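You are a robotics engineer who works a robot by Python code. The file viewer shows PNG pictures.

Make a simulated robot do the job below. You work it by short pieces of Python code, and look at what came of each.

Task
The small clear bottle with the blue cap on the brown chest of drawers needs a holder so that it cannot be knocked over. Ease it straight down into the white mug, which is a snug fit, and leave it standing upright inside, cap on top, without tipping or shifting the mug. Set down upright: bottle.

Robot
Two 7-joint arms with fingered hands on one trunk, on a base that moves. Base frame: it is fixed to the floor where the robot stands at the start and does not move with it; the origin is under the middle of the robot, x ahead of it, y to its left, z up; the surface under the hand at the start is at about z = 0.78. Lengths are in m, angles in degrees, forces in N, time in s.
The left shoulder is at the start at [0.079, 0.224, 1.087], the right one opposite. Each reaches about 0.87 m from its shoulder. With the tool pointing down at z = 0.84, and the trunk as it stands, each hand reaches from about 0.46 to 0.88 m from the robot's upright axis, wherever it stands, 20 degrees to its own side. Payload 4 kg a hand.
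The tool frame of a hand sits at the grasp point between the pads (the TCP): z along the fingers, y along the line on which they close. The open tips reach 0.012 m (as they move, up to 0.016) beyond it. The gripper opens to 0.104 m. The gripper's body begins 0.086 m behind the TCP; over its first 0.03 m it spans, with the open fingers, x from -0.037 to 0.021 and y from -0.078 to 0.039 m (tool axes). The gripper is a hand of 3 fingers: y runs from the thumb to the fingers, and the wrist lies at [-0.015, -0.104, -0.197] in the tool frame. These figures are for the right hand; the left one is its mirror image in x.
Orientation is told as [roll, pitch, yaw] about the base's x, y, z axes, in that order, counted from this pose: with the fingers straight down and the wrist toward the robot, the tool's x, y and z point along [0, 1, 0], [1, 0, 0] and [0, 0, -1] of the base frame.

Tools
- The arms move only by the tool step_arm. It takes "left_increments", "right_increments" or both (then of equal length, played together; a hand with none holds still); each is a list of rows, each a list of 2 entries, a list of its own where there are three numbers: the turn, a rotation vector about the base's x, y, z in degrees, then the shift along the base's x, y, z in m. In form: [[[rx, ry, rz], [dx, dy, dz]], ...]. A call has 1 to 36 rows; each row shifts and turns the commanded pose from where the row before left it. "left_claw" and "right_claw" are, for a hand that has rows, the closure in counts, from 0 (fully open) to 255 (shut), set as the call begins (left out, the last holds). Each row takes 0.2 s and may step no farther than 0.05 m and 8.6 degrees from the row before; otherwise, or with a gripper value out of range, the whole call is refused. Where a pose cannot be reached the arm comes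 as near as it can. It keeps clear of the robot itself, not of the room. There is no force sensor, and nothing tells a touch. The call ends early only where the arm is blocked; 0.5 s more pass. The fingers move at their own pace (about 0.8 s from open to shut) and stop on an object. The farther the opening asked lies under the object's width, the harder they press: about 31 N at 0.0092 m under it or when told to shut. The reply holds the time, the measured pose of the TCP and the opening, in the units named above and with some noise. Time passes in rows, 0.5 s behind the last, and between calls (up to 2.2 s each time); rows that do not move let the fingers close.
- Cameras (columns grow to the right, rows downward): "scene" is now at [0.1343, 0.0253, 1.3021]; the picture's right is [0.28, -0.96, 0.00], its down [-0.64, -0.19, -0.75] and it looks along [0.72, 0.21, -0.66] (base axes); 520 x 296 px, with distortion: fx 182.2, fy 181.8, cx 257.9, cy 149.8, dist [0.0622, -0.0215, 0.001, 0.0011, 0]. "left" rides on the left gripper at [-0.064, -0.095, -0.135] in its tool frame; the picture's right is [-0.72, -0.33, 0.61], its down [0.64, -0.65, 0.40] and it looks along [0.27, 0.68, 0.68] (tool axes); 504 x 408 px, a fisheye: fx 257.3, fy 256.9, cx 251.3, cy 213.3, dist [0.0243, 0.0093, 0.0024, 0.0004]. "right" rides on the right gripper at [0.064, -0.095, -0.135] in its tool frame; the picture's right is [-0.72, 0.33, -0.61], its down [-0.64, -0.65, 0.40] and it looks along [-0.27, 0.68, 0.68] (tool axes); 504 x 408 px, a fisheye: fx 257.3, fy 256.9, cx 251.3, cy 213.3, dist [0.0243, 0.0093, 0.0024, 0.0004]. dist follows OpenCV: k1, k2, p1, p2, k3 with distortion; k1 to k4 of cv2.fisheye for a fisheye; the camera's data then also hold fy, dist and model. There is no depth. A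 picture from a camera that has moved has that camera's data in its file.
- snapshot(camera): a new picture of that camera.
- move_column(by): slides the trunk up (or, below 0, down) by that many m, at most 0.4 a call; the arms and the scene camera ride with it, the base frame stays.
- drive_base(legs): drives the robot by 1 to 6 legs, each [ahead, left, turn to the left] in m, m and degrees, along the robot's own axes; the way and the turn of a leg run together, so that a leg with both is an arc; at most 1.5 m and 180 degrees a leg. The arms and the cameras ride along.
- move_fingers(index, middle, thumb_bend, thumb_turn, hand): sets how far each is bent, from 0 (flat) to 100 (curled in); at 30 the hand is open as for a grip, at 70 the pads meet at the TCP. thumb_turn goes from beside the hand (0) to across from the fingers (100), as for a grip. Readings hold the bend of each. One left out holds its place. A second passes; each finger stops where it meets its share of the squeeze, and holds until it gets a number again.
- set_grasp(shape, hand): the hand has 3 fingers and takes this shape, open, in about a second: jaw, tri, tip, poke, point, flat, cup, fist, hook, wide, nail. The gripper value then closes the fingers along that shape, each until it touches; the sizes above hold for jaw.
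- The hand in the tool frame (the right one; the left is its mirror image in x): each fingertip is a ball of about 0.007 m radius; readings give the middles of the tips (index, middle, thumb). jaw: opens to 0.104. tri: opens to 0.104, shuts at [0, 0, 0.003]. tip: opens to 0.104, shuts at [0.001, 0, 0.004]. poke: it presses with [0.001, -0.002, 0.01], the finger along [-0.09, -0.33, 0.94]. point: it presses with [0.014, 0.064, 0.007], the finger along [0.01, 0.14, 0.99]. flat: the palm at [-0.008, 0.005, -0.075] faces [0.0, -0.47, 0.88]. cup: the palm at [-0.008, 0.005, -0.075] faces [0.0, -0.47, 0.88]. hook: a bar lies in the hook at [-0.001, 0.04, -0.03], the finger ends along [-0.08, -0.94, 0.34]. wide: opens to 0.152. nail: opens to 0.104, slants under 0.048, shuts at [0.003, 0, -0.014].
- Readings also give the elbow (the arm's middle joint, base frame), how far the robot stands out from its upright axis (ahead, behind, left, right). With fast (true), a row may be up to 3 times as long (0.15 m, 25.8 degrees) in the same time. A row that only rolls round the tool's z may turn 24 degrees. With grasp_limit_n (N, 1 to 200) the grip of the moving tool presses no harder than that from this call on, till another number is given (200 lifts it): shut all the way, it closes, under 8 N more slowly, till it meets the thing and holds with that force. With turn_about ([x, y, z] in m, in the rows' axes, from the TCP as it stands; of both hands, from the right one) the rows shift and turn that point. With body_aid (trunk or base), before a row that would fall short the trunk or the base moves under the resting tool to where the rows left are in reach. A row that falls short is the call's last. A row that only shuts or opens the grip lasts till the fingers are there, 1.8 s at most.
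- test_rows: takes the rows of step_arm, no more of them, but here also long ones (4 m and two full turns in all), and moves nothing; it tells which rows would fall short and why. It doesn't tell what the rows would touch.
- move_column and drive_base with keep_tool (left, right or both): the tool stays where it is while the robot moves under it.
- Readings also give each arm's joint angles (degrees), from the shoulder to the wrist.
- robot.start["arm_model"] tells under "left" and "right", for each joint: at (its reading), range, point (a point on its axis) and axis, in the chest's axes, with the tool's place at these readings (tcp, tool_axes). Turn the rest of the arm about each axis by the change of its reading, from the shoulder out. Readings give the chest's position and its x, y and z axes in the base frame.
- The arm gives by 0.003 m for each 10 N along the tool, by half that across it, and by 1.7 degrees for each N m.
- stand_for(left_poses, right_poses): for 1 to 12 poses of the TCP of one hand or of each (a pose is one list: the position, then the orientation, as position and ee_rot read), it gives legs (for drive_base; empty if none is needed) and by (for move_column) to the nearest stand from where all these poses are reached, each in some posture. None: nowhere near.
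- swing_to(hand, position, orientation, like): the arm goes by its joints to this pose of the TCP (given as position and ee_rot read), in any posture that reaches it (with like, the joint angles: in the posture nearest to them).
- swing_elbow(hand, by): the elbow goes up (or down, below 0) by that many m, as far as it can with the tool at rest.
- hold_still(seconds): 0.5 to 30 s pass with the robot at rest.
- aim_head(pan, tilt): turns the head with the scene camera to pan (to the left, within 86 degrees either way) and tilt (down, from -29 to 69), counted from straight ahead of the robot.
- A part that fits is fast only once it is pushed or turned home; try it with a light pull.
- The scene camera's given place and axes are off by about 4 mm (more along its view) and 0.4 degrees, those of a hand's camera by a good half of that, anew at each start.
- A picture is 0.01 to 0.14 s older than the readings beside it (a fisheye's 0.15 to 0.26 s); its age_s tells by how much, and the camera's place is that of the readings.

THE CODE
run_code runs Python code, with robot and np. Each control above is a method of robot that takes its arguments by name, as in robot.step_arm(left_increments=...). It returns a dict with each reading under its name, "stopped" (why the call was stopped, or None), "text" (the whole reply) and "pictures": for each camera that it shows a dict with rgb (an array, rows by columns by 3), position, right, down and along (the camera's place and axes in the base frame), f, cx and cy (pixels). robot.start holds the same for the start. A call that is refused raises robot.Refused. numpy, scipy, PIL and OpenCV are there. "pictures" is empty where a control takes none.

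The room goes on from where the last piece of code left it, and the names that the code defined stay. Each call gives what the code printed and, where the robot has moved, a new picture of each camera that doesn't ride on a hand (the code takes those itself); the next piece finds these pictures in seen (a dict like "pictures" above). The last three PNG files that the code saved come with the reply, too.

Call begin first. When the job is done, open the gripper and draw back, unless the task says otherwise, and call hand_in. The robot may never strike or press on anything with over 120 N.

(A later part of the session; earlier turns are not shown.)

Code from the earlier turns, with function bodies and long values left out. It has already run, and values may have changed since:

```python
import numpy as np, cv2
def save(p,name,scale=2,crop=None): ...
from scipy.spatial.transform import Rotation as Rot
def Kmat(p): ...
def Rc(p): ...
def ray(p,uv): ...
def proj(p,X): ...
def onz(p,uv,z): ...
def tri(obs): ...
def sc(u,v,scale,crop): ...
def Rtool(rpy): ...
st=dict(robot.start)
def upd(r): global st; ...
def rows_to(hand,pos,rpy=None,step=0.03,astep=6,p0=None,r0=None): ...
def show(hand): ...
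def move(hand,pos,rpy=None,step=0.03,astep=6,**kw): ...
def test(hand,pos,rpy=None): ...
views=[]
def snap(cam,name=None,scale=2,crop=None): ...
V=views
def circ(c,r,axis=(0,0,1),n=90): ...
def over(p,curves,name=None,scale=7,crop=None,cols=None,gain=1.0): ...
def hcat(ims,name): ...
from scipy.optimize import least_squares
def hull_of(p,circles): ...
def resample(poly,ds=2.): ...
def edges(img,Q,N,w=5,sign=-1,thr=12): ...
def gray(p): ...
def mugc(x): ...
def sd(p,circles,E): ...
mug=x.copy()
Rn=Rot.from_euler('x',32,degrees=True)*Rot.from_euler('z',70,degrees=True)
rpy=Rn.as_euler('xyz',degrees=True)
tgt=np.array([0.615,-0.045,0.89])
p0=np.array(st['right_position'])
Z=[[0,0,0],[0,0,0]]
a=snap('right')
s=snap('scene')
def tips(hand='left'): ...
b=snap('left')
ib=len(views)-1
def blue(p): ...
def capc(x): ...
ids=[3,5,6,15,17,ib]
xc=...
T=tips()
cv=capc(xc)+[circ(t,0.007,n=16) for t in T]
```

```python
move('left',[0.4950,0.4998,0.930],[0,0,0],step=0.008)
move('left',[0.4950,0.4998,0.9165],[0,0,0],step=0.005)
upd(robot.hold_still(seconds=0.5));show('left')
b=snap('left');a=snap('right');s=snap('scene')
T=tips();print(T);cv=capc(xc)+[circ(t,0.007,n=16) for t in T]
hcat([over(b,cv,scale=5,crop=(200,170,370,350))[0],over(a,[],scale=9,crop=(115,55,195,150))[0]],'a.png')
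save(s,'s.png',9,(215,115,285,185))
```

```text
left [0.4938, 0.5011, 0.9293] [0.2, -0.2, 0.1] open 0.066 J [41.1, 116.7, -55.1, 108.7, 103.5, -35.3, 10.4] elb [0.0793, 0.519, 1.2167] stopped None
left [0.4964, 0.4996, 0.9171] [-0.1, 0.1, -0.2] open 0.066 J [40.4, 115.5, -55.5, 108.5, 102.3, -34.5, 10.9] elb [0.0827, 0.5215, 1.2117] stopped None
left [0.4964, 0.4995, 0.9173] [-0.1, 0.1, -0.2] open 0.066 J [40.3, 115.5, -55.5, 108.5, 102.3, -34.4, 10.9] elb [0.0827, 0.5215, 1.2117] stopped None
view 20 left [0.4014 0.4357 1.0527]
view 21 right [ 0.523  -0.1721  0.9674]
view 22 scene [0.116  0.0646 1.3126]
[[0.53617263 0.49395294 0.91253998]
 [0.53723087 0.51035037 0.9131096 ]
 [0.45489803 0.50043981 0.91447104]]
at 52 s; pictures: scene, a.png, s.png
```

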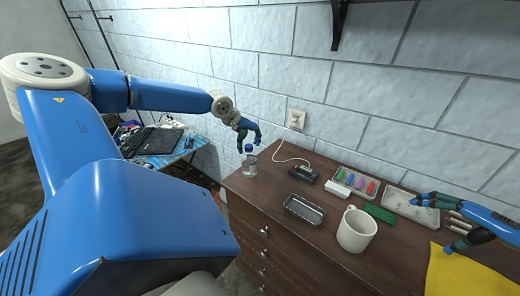

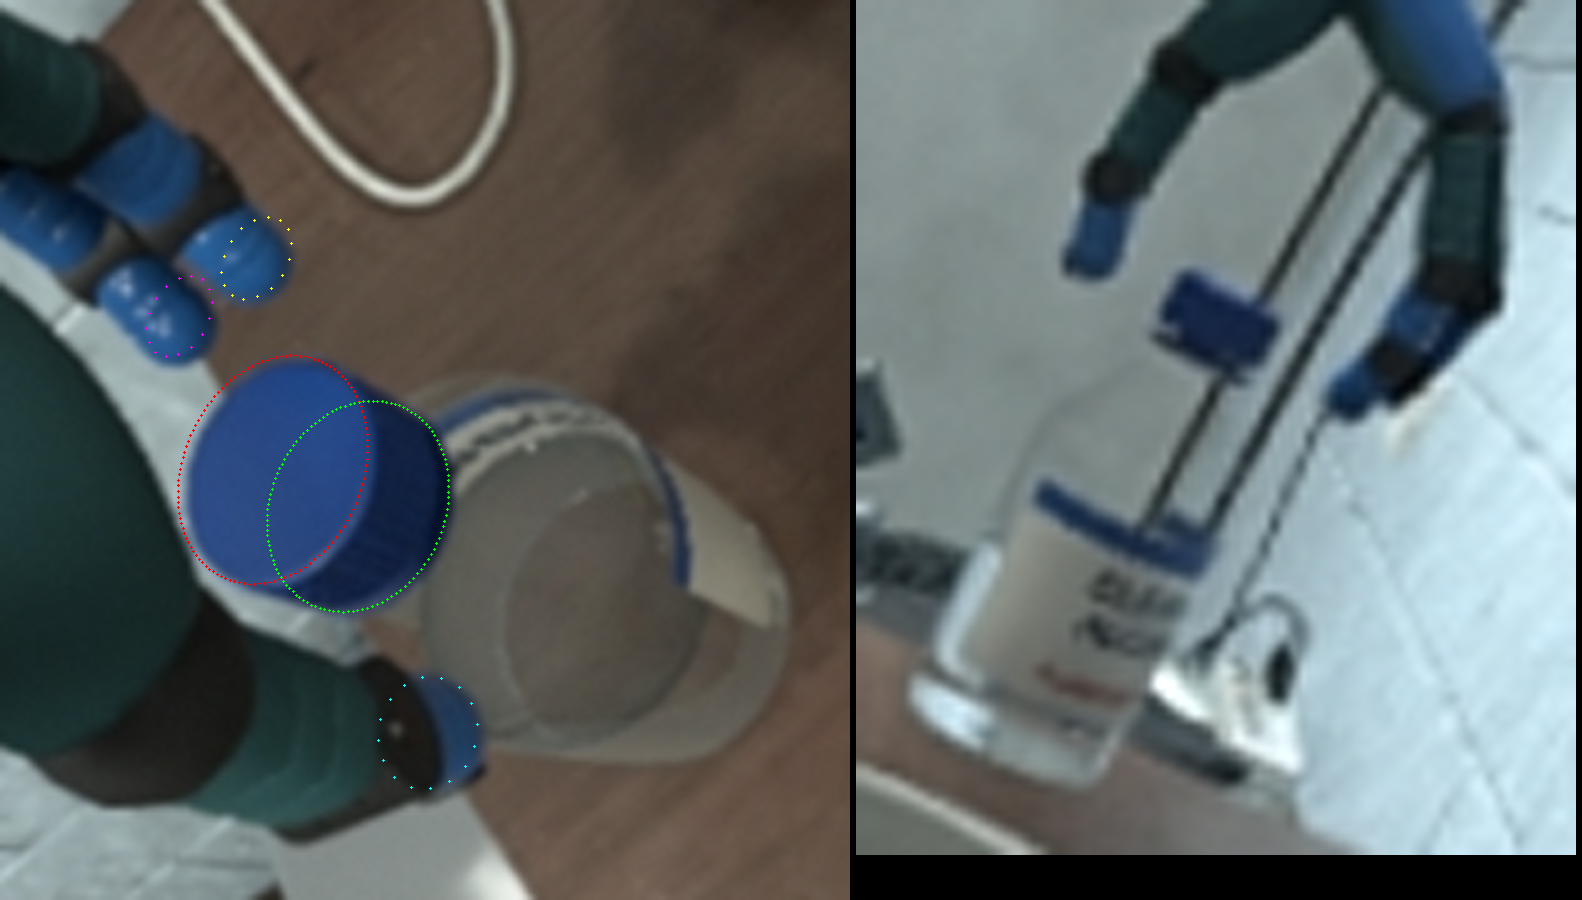

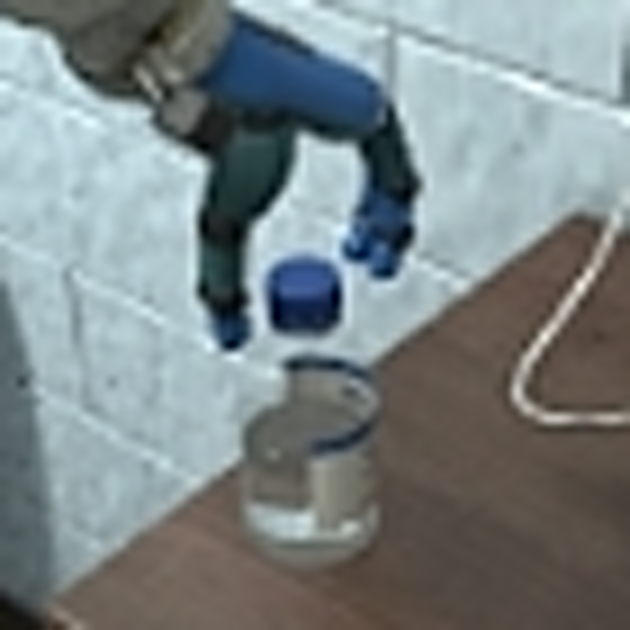

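```python
r=upd(robot.step_arm(left_increments=[Z]*2,left_claw=150));print(st['left_opening'])
b0=snap('left')
r=upd(robot.step_arm(left_increments=[Z]*4,left_claw=255,grasp_limit_n=6));print(r['text'])
r=upd(robot.step_arm(left_increments=[Z]*3,left_claw=255,grasp_limit_n=20));print(st['left_opening'],st['left_fingertips'])
b=snap('left');a=snap('right');s=snap('scene')
T=tips();print(T);cv=capc(xc)+[circ(t,0.007,n=16) for t in T]
hcat([over(b0,cv[:2],scale=4,crop=(200,170,370,350))[0],over(b,cv,scale=4,crop=(200,170,370,350))[0],over(a,[],scale=7,crop=(115,55,195,150))[0]],'a.png')
```

```text
0.0431
view 23 left [0.4017 0.4359 1.0528]
clock: 54.5
left_position: [0.4965, 0.4998, 0.9173]
left_ee_rot: [-0.1, 0.1, -0.2]
left_opening: 0.0258
left_shape: jaw
left_bend: [61.0, 62.0, 59.0, 100.0]
left_fingertips: [[-0.0078, 0.019, 0.0041], [0.0106, 0.0181, 0.0029], [0.0005, -0.0235, 0.0026]]
left_joint angles: [40.3, 115.4, -55.5, 108.4, 102.3, -34.5, 10.9]
left_elbow: [0.0827, 0.5215, 1.2117]
right_position: [0.6154, -0.0445, 0.8886]
right_ee_rot: [12.1, -29.6, 66.8]
right_opening: 0.1035
right_shape: jaw
right_bend: [30.0, 30.0, 30.0, 97.0]
right_fingertips: [[0.0066, 0.0573, 0.0032], [-0.0105, 0.0599, 0.0039], [0.0004, -0.0595, 0.0008]]
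right_joint angles: [41.4, 32.8, -20.3, 84.2, 96.6, -65.0, -40.2]
right_elbow: [0.3089, -0.3618, 0.9089]
left joints allow a turn about the tool's z of: [170.0, -160.0]
trunk travel left (down, up): [-0.5, 0.44]
robot x, y, heading: [-0.0007, -0.0002, 0.2]
stands out: [0.66, 0.305, 0.597, 0.437]
chest position: [0.0027, 0.002, 1.0839]
chest axes: [[1.0, 0.0, -0.0022], [0.0, 1.0, -0.0013], [0.0022, 0.0013, 1.0]]
head pan, tilt: [45.0, 35.0]
0.0239 [[-0.0056, 0.0184, 0.0047], [0.0112, 0.0169, 0.0046], [0.0005, -0.0235, 0.0026]]
view 24 left [0.4017 0.4358 1.0527]
view 25 right [ 0.5231 -0.1722  0.9674]
view 26 scene [0.1161 0.0645 1.3126]
[[0.51506217 0.49389558 0.91257767]
 [0.51365028 0.51070336 0.91265097]
 [0.47319841 0.50021852 0.91474015]]
at 55 s; pictures: scene, a.png
```

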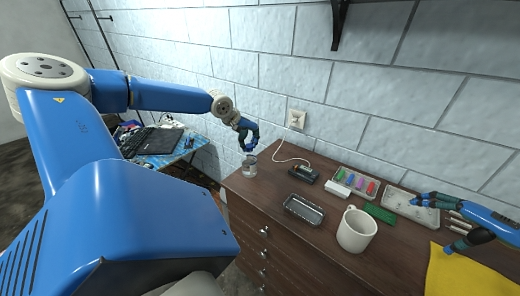

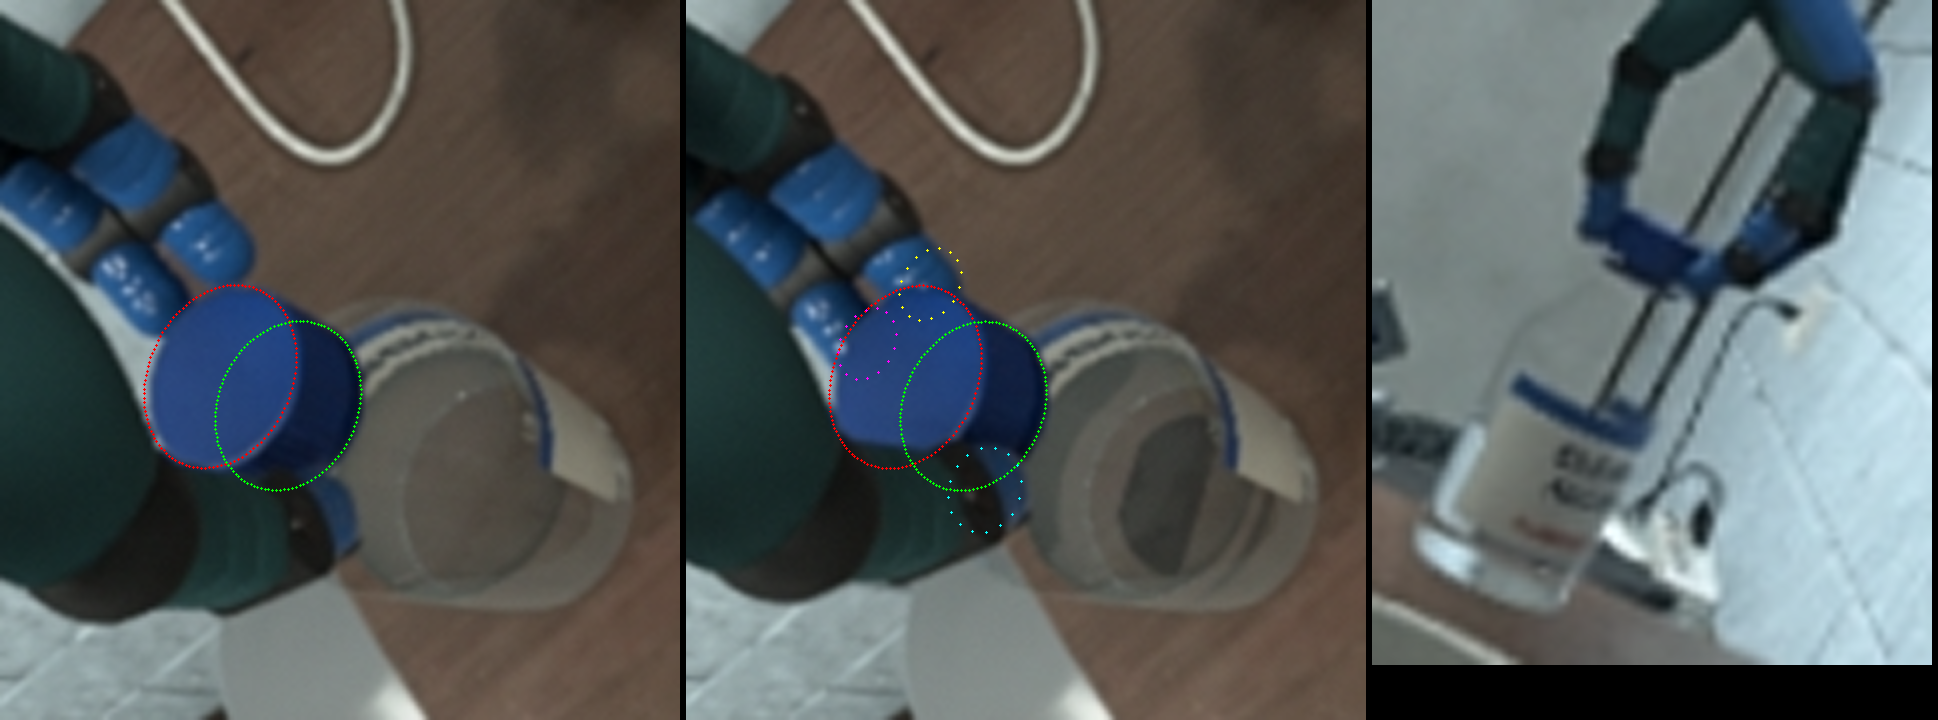

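```python
def rel(hand,d,n,rv=(0,0,0),**kw):
    row=[[float(v)/n for v in rv],[float(v)/n for v in d]]
    r=upd(robot.step_arm(**{hand+'_increments':[row]*n},**kw))
    if r['stopped']: print(r['text'])
    show(hand);return r
rel('left',[0,0,0.02],5)
upd(robot.hold_still(seconds=1))
b1=snap('left');a=snap('right');s=snap('scene')
print(st['left_fingertips'])
hcat([over(b,[],scale=4,crop=(200,170,370,350))[0],over(b1,[],scale=4,crop=(200,170,370,350))[0],over(a,[],scale=7,crop=(115,55,195,150))[0]],'a.png')
save(s,'s.png',9,(215,115,285,185))
```

```text
left [0.4978, 0.4995, 0.9372] [-0.1, 0.0, -0.2] open 0.0209 J [41.6, 116.5, -54.1, 108.1, 104.5, -37.1, 9.7] elb [0.078, 0.5177, 1.2176] stopped None
view 27 left [0.4029 0.436  1.073 ]
view 28 right [ 0.5231 -0.172   0.9674]
view 29 scene [0.1162 0.0649 1.3126]
[[-0.0076, 0.0142, 0.0041], [0.0118, 0.0181, 0.0041], [-0.001, -0.0209, 0.0033]]
at 58 s; pictures: scene, a.png, s.png
```

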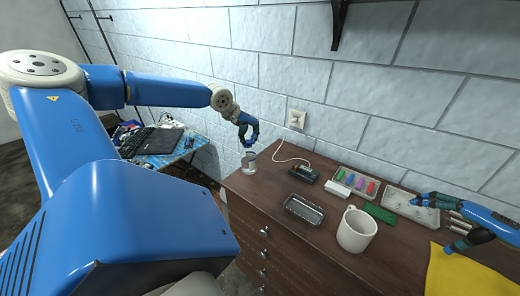

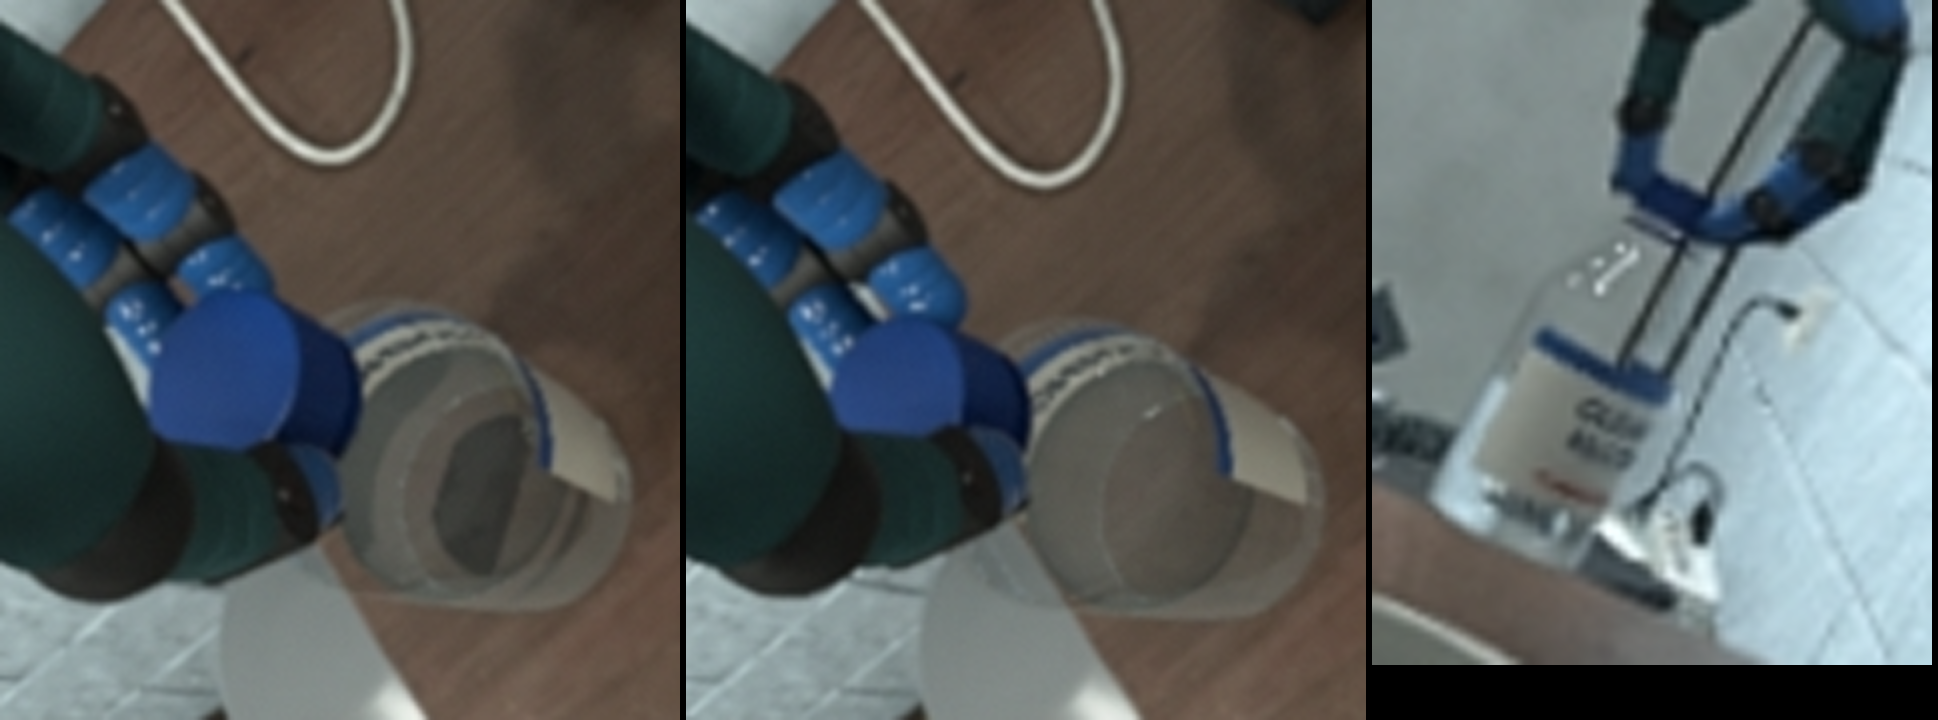

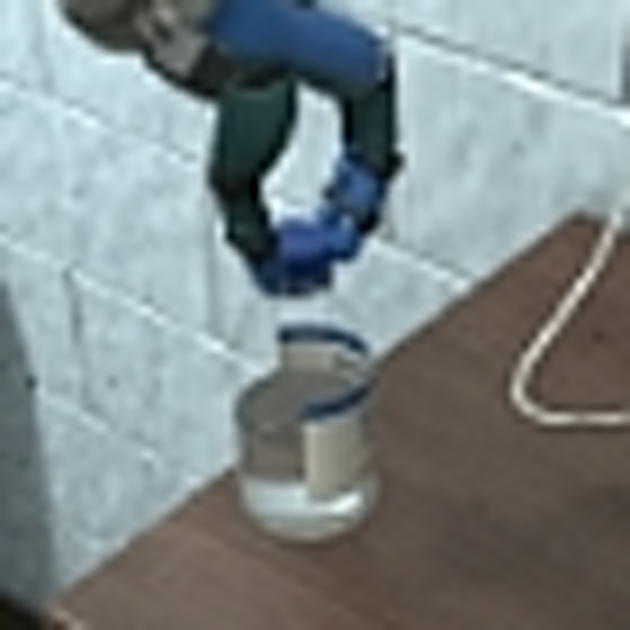

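```python
print(st['left_bend'])
rel('left',[0,0,-0.0195],6)
print(st['left_fingertips'],st['left_bend'])
b2=snap('left')
r=upd(robot.step_arm(left_increments=[Z]*2,left_claw=175,grasp_limit_n=5));print(st['left_opening'])
r=upd(robot.step_arm(left_increments=[Z]*2,left_claw=130));print(st['left_opening'])
upd(robot.hold_still(seconds=1))
b3=snap('left');a=snap('right');s=snap('scene')
cv=capc(xc)
hcat([over(b2,cv,scale=4,crop=(200,170,370,350))[0],over(b3,cv,scale=4,crop=(200,170,370,350))[0],over(a,[],scale=7,crop=(115,55,195,150))[0]],'a.png')
```

```text
[65.0, 61.0, 60.0, 100.0]
left [0.4968, 0.4987, 0.921] [-0.1, 0.0, -0.2] open 0.0208 J [40.4, 115.6, -55.0, 108.2, 102.8, -34.9, 10.5] elb [0.0787, 0.5221, 1.2121] stopped None
[[-0.0065, 0.0135, 0.003], [0.0111, 0.0193, 0.0037], [-0.0005, -0.0208, 0.0027]] [65.0, 61.0, 60.0, 100.0]
view 30 left [0.4021 0.4365 1.0566]
0.0353
0.0501
view 31 left [0.4023 0.4367 1.0555]
view 32 right [ 0.523  -0.1721  0.9675]
view 33 scene [0.116  0.0646 1.3126]
at 63 s; pictures: scene, a.png
```

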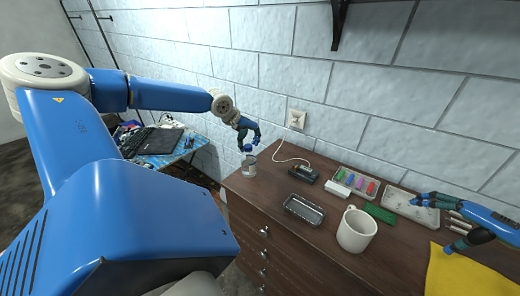

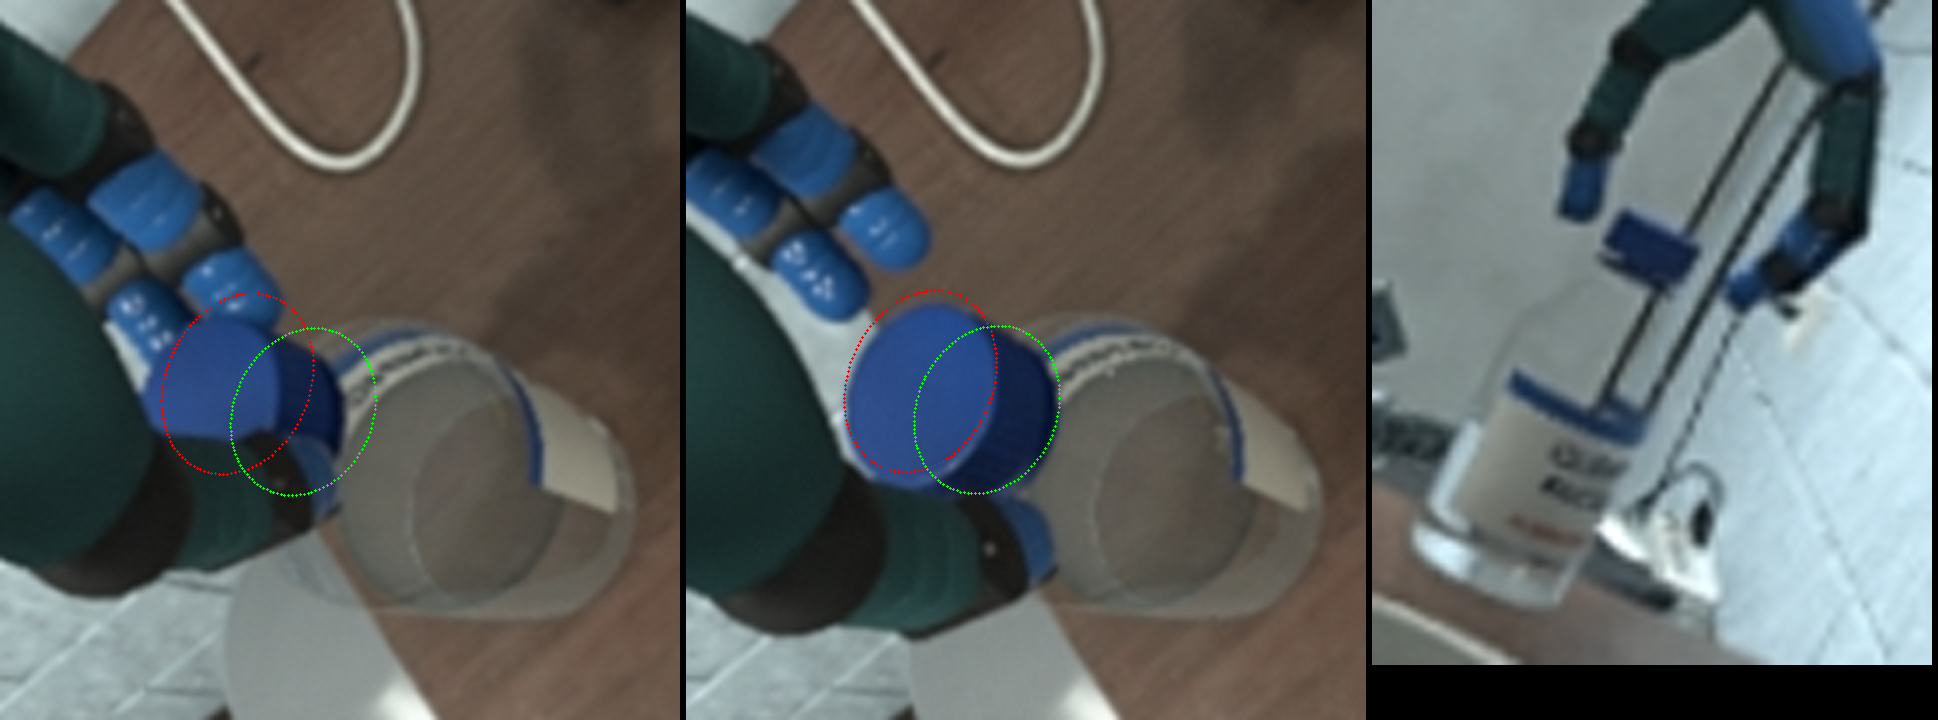

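```python
def fitcap(p,x0,ztop=0.9228):
    x=np.array(x0[:2])
    for w in (5,3):
        mk=lambda x:capc([x[0],x[1],ztop,0.0159,ztop-0.0206])
        poly,_=hull_of(p,mk(x));Q,N=resample(poly);E=edges(blue(p),Q,N,w)
        x=least_squares(lambda x:sd(p,mk(x),E),x,loss='cauchy',f_scale=0.5,x_scale=0.001).x
    return x
c20=fitcap(V[20],xc);c31=fitcap(V[31],xc)
print('before',c20,c20-V[20]['tcp'][:2],'now',c31,c31-V[31]['tcp'][:2])
d=(c31-V[31]['tcp'][:2])-np.array([0.0,0.0010]);print(d)
rel('left',[d[0],d[1],-0.003],3)
upd(robot.hold_still(seconds=0.5))
b=snap('left');cc=fitcap(b,c31);print(cc,cc-b['tcp'][:2])
r=upd(robot.step_arm(left_increments=[Z]*2,left_claw=165,grasp_limit_n=6));print(st['left_opening'])
r=upd(robot.step_arm(left_increments=[Z]*3,left_claw=203,grasp_limit_n=6));print(st['left_opening'],st['left_fingertips'],st['left_bend'])
r=upd(robot.step_arm(left_increments=[Z]*3,left_claw=203,grasp_limit_n=12));print(st['left_opening'],st['left_fingertips'],st['left_bend'])
b2=snap('left')
upd(robot.hold_still(seconds=3));print(st['left_opening'],st['left_fingertips'],st['left_bend'])
b3=snap('left');a=snap('right')
cv=capc([cc[0],cc[1],0.9228,0.0159,0.9022])
hcat([over(b,cv,scale=4,crop=(220,190,370,340))[0],over(b3,cv,scale=4,crop=(220,190,370,340))[0],over(a,[],scale=7,crop=(115,55,195,150))[0]],'a.png')
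```

```text
before [0.49434889 0.50075082] [-0.00205111  0.00125082] now [0.49326694 0.50252501] [-0.00233306  0.00252501]
[-0.00233306  0.00152501]
left [0.494, 0.5025, 0.917] [-0.1, 0.1, -0.2] open 0.0501 J [40.0, 116.0, -55.6, 108.5, 103.1, -34.0, 10.1] elb [0.08, 0.5197, 1.215] stopped None
view 34 left [0.3996 0.4371 1.0519]
[0.49286848 0.50092209] [-0.00093152 -0.00157791]
0.036
0.0267 [[-0.0048, 0.0206, 0.0032], [0.0118, 0.019, 0.0032], [-0.0001, -0.0205, 0.0035]] [59.0, 61.0, 59.0, 100.0]
0.0265 [[-0.0059, 0.0196, 0.0042], [0.0111, 0.0186, 0.0033], [-0.0001, -0.0205, 0.0035]] [60.0, 62.0, 60.0, 100.0]
view 35 left [0.3996 0.4372 1.0518]
0.0264 [[-0.0059, 0.0196, 0.0042], [0.0111, 0.0186, 0.0033], [-0.0001, -0.0205, 0.0035]] [60.0, 62.0, 60.0, 100.0]
view 36 left [0.3996 0.4372 1.0518]
view 37 right [ 0.523  -0.172   0.9674]
at 71 s; pictures: scene, a.png
```

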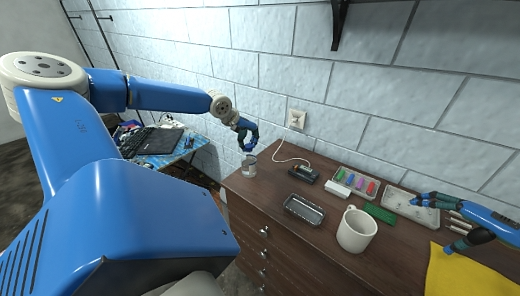

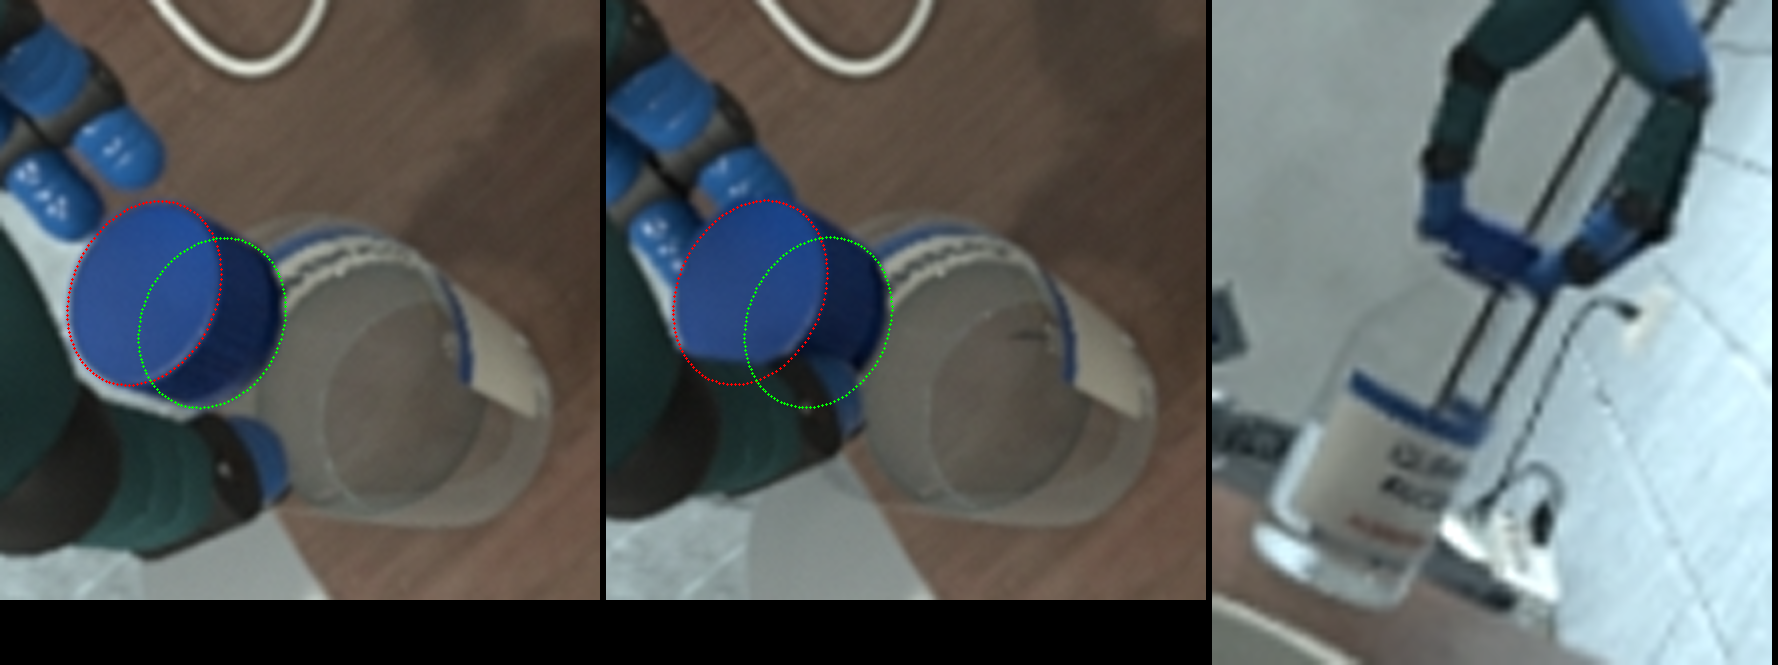

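```python
rel('left',[0,0,0.012],4)
print(st['left_opening'],st['left_fingertips'],st['left_bend'])
upd(robot.hold_still(seconds=0.5))
b4=snap('left')
upd(robot.hold_still(seconds=5));print(st['left_opening'],st['left_fingertips'],st['left_bend'])
b5=snap('left');a=snap('right')
hcat([over(q,[],scale=3,crop=(220,190,370,340),gain=1.3)[0] for q in (b3,b4,b5)]+[over(a,[],scale=5,crop=(115,55,195,150))[0]],'a.png')
```

```text
left [0.4957, 0.5016, 0.9286] [-0.1, 0.1, -0.2] open 0.026 J [40.7, 116.5, -54.7, 108.2, 104.3, -35.6, 9.5] elb [0.077, 0.5174, 1.2179] stopped None
0.026 [[-0.0059, 0.0196, 0.0042], [0.0103, 0.018, 0.0038], [-0.0001, -0.0205, 0.0035]] [60.0, 61.0, 60.0, 100.0]
view 38 left [0.4014 0.439  1.0632]
0.0259 [[-0.0059, 0.0215, 0.0048], [0.0103, 0.018, 0.0038], [-0.0001, -0.0205, 0.0035]] [60.0, 61.0, 60.0, 100.0]
view 39 left [0.4014 0.439  1.0632]
view 40 right [ 0.5231 -0.172   0.9674]
at 78 s; pictures: scene, a.png
```

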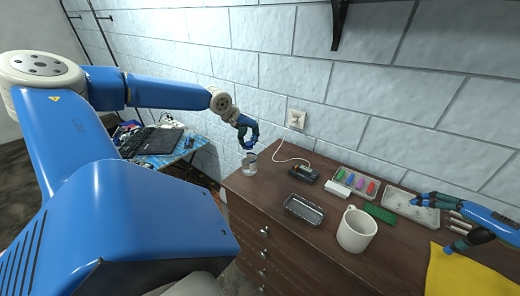

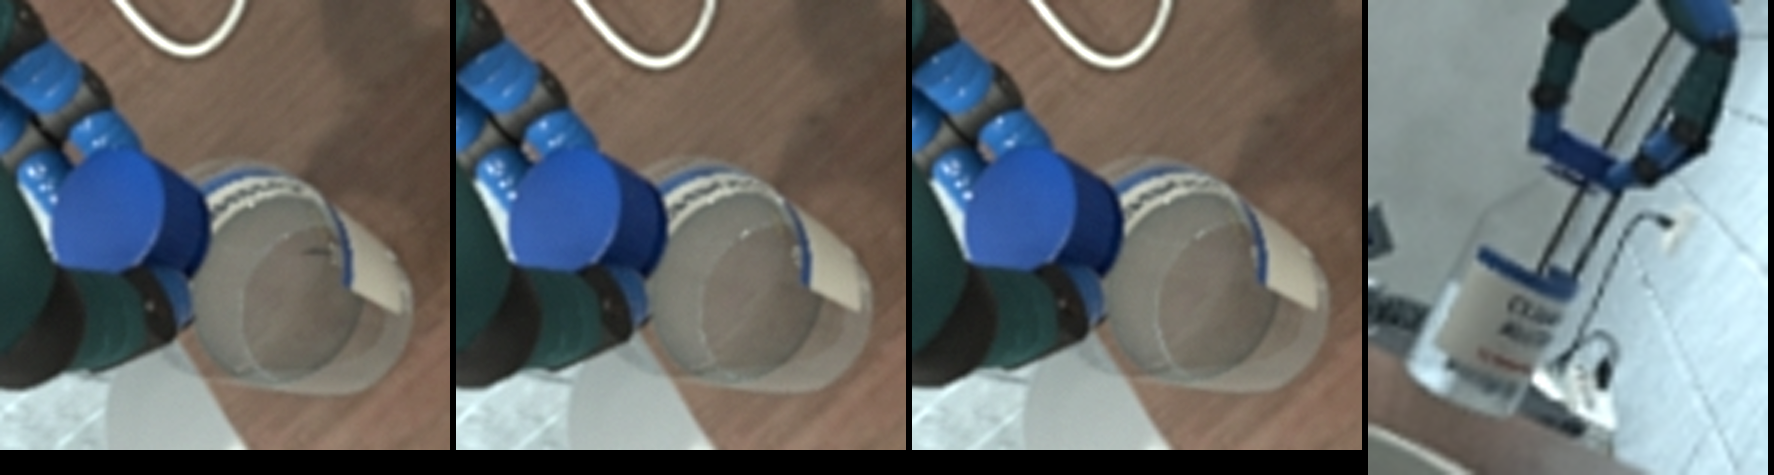

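```python
def smooth(hand,d,n,rv=(0,0,0),**kw):
    s=(1-np.cos(np.linspace(0,np.pi,n+1)))/2; w=np.diff(s)
    rows=[[[float(v*k) for v in rv],[float(v*k) for v in d]] for k in w]
    r=upd(robot.step_arm(**{hand+'_increments':rows},**kw))
    if r['stopped']: print(r['text'])
    show(hand);return r
smooth('left',[0,0,0.115],12)
b6=snap('left')
print(robot.test_rows(left_increments=rows_to('left',[0.512,0.083,1.043]))['text'])
smooth('left',[0.017,-0.22,0],20)
print(st['left_fingertips'])
b7=snap('left')
hcat([over(q,[],scale=3,crop=(220,190,370,340),gain=1.3)[0] for q in (b5,b6,b7)],'a.png')
```

```text
left [0.4955, 0.503, 1.0422] [-0.1, 0.1, -0.3] open 0.0259 J [47.8, 118.7, -45.2, 102.5, 112.2, -53.1, 5.3] elb [0.0662, 0.5122, 1.2296] stopped None
view 41 left [0.4    0.4383 1.1781]
every row is in reach
left fingertips at the last pose, as now bent (base frame): [[0.532, 0.075, 1.04], [0.529, 0.092, 1.04], [0.49, 0.082, 1.041]]
left [0.5131, 0.2826, 1.0426] [-0.1, 0.1, -0.2] open 0.0262 J [61.6, 92.0, -36.0, 123.3, 82.3, -78.9, 50.5] elb [0.1871, 0.5219, 1.1619] stopped None
[[-0.0059, 0.0215, 0.0048], [0.0103, 0.018, 0.0038], [-0.0022, -0.0212, 0.0031]]
view 42 left [0.4178 0.2181 1.1781]
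at 86 s; pictures: scene, a.png
```

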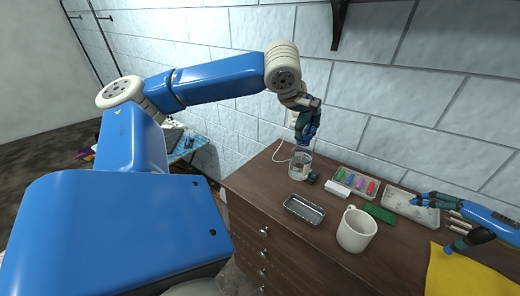

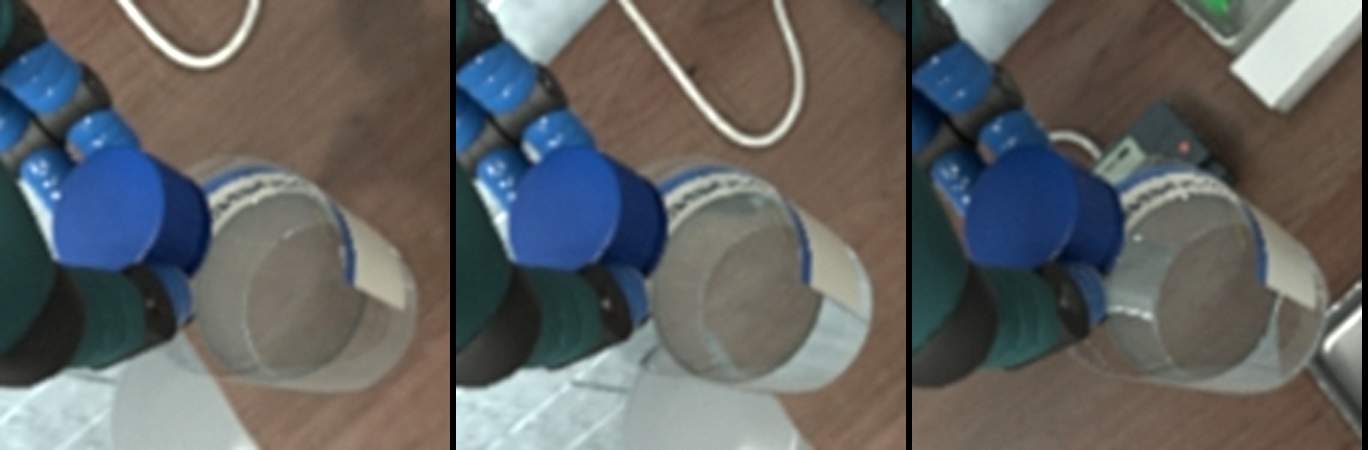

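```python
upd(robot.aim_head(pan=8,tilt=42))
s0=snap('scene');a0=snap('right')
smooth('left',[-0.001,-0.1985,0],20)
upd(robot.hold_still(seconds=1))
b=snap('left','l.png');a=snap('right');s=snap('scene')
hcat([over(a,[],scale=5,crop=(40,0,240,260),gain=1.2)[0],over(s,[],scale=10,crop=(215,75,305,200))[0]],'a.png')
```

```text
view 43 scene [0.1373 0.013  1.3015]
view 44 right [ 0.5232 -0.1723  0.9673]
left [0.5106, 0.0838, 1.0432] [0.0, 0.1, -0.3] open 0.0249 J [83.1, 56.8, -49.4, 122.0, 70.0, -100.2, 76.8] elb [0.3531, 0.401, 1.1457] stopped None
view 45 left [0.4158 0.0193 1.1787]
view 46 right [ 0.5242 -0.1732  0.9683]
view 47 scene [0.1377 0.0118 1.3004]
at 93 s; pictures: scene, l.png, a.png
```

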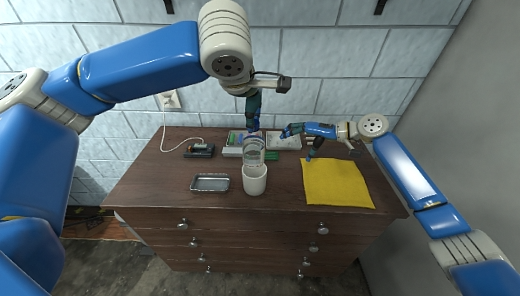

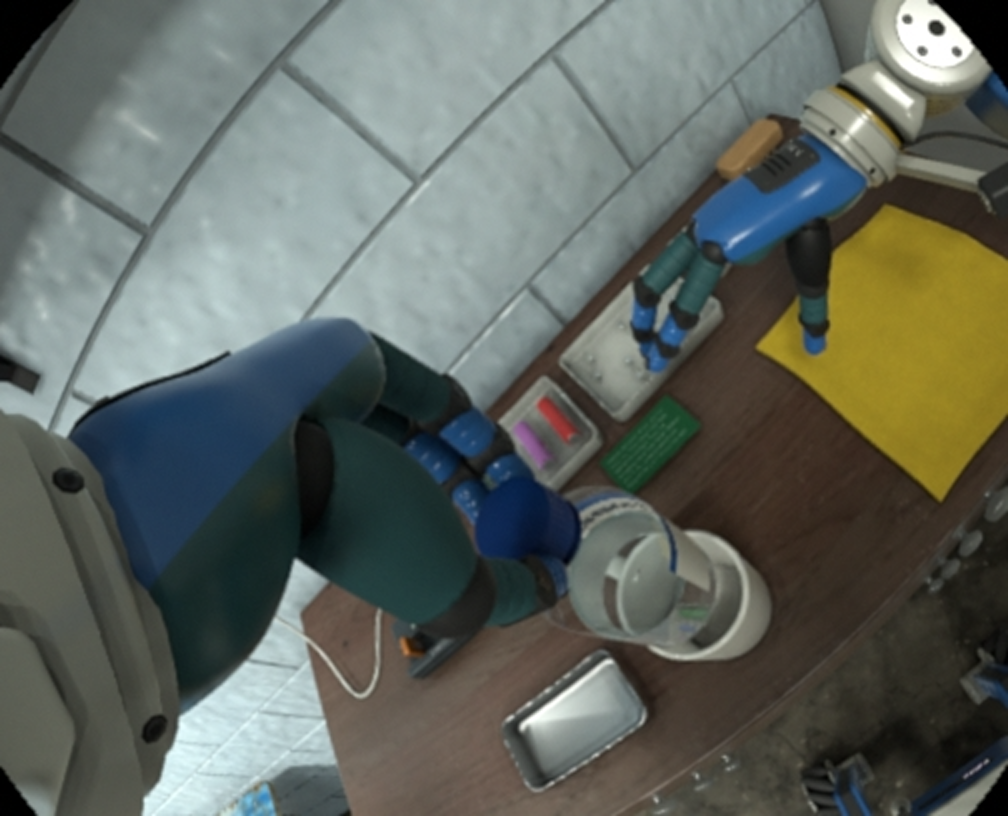

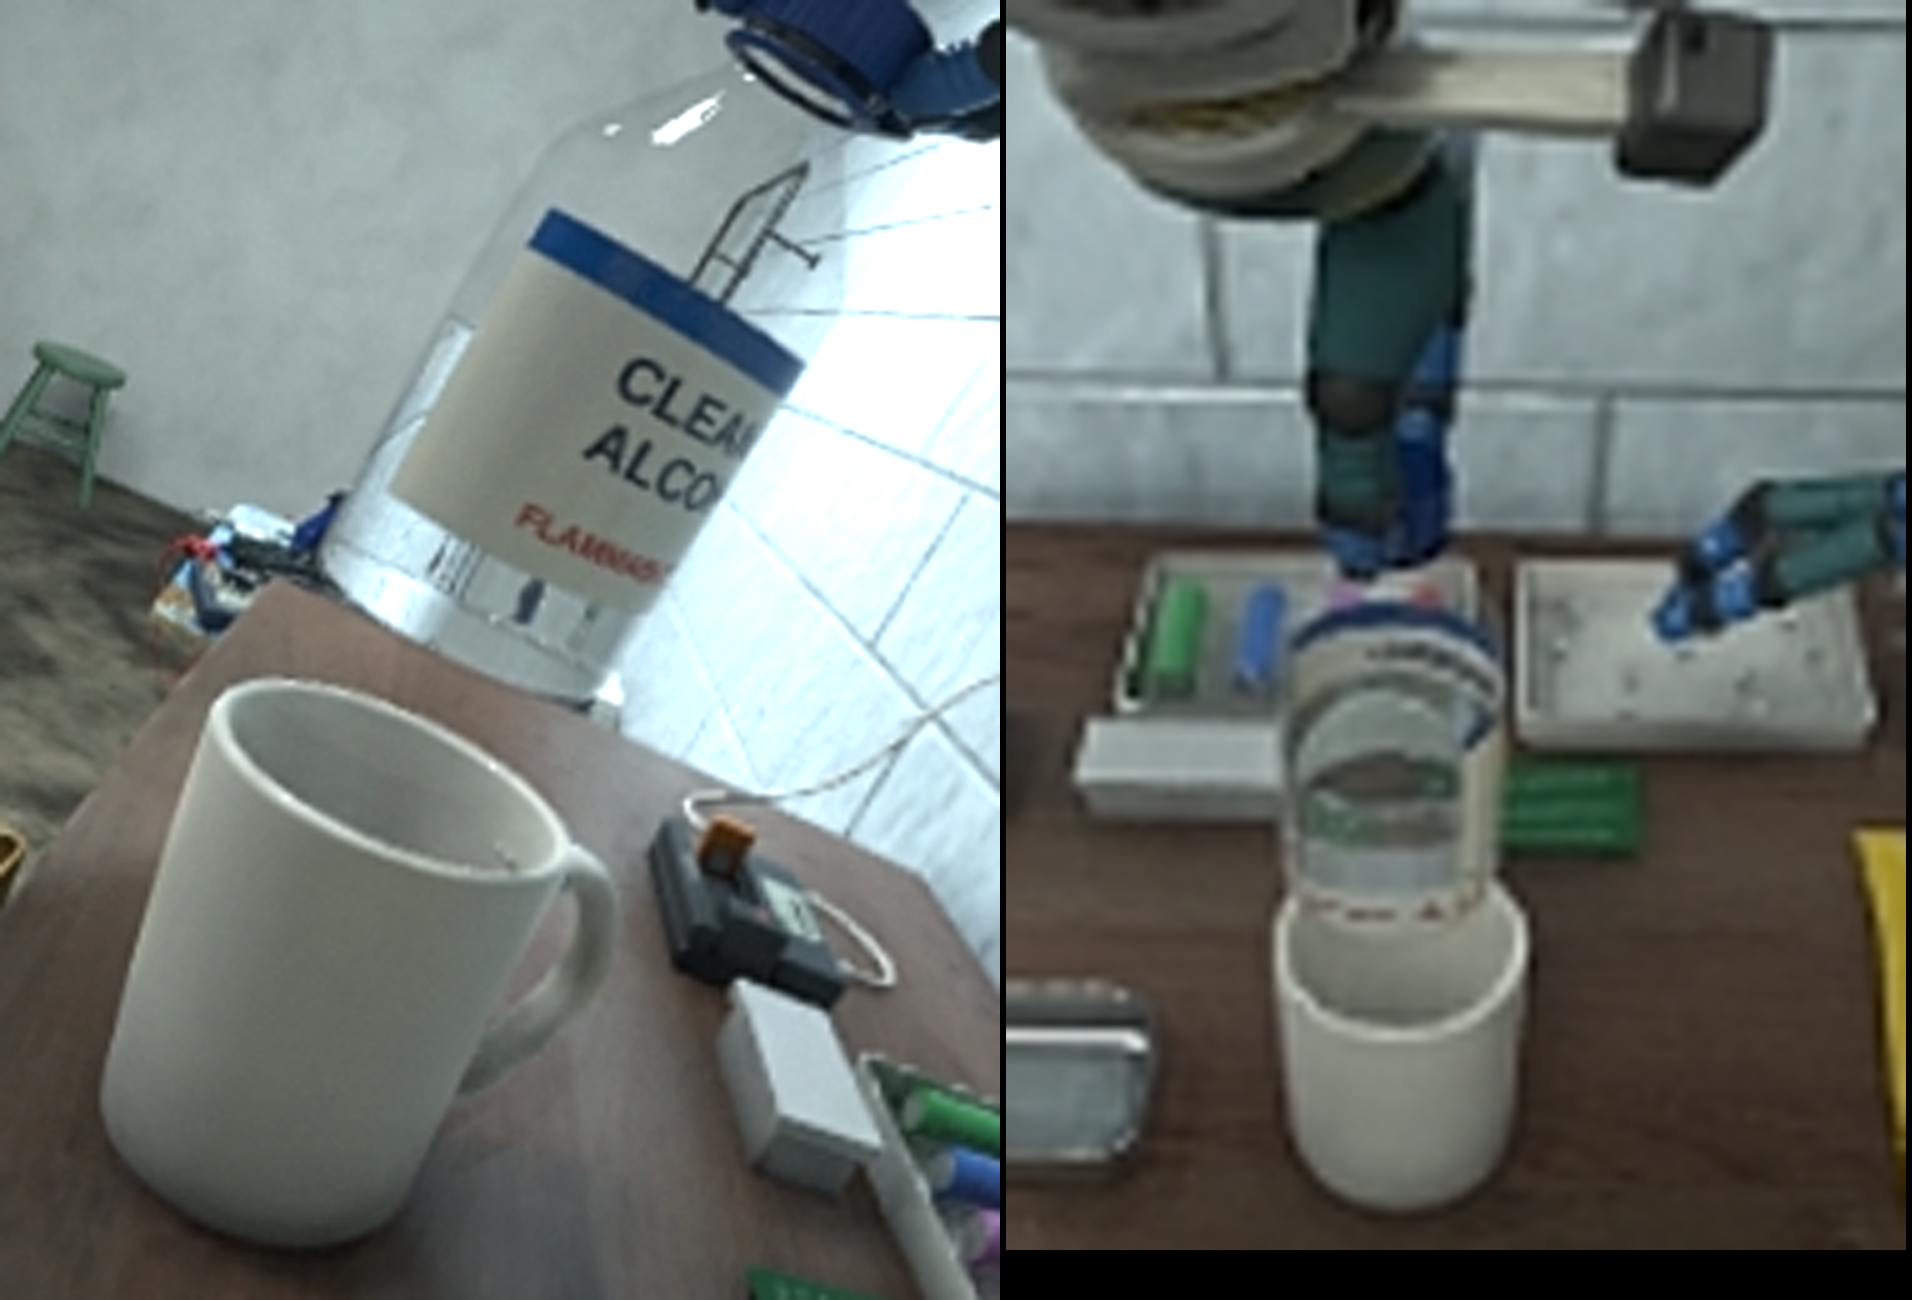

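```python
def rect(p,c=None,zr=(0.77,1.05),hw=0.06,res=0.00025,gain=1.2,grid=True):
    c=mug[:2] if c is None else np.array(c)
    d=c-p['position'][:2];d/=np.linalg.norm(d);u=np.array([d[1],-d[0]])
    us=np.arange(-hw,hw+1e-9,res);zs=np.arange(zr[1],zr[0],-res)
    U,Zz=np.meshgrid(us,zs)
    X=np.c_[c[0]+U.ravel()*u[0],c[1]+U.ravel()*u[1],Zz.ravel()]
    uv=proj(p,X).astype(np.float32).reshape(len(zs),len(us),2)
    im=cv2.remap(p['rgb'],uv[...,0],uv[...,1],cv2.INTER_CUBIC)
    raw=im.copy()
    im=np.clip(im.astype(float)*gain,0,255).astype(np.uint8)
    if grid:
        for uu,col in((0,(255,0,0)),(-0.04,(0,255,0)),(0.04,(0,255,0)),(-0.0315,(255,255,0)),(0.0315,(255,255,0))):
            j=int(round((uu+hw)/res));im[::6,j]=col
        for zz in np.arange(0.78,zr[1],0.02):
            i=int(round((zr[1]-zz)/res))
            if 0<=i<len(zs): im[i,:12]=(255,0,0);cv2.putText(im,'%.2f'%zz,(14,i+4),0,0.4,(255,0,0),1)
    return im,raw,us,zs,u
rs=[rect(q) for q in (a,s,b)]
for r_ in rs: print(r_[4])
hcat([r_[0] for r_ in rs],'a.png')
```

```text
[0.9986639  0.05167613]
[ 0.18713337 -0.98233452]
[ 0.55573592 -0.83135888]
at 93 s; pictures: a.png
```

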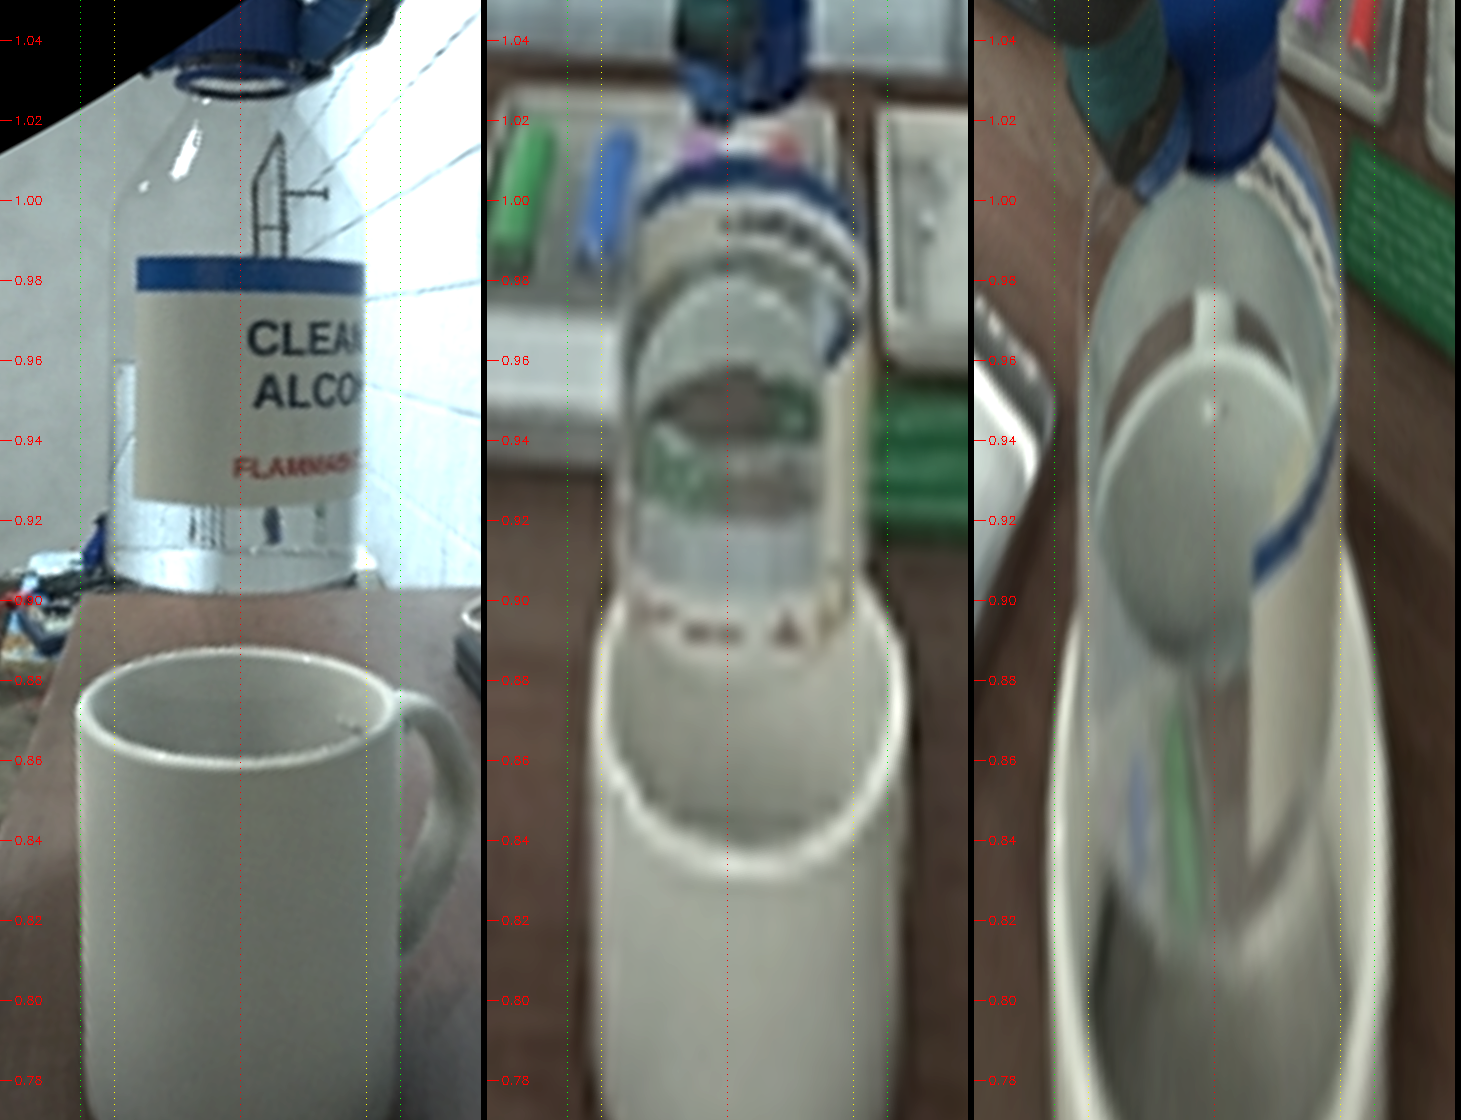

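```python
smooth('left',[0.0005,-0.0024,-0.022],8)
upd(robot.hold_still(seconds=1))
def look(name='a.png',zr=(0.77,1.04)):
    global a,s,b
    b=snap('left');a=snap('right');s=snap('scene')
    rs=[rect(q,zr=zr,hw=0.055,res=0.00022) for q in (a,s,b)]
    hcat([r_[0] for r_ in rs],name)
    print(st['left_opening'],st['left_fingertips'])
look()
```

```text
left [0.5118, 0.0815, 1.021] [0.0, 0.1, -0.2] open 0.0249 J [81.0, 56.4, -50.9, 123.3, 67.4, -99.1, 78.1] elb [0.3531, 0.4024, 1.1313] stopped None
view 48 left [0.4157 0.0162 1.1561]
view 49 right [ 0.5242 -0.1732  0.9683]
view 50 scene [0.1377 0.0118 1.3004]
0.0248 [[-0.0059, 0.0215, 0.0048], [0.0103, 0.018, 0.0038], [-0.0011, -0.0207, 0.003]]
at 96 s; pictures: scene, a.png
```

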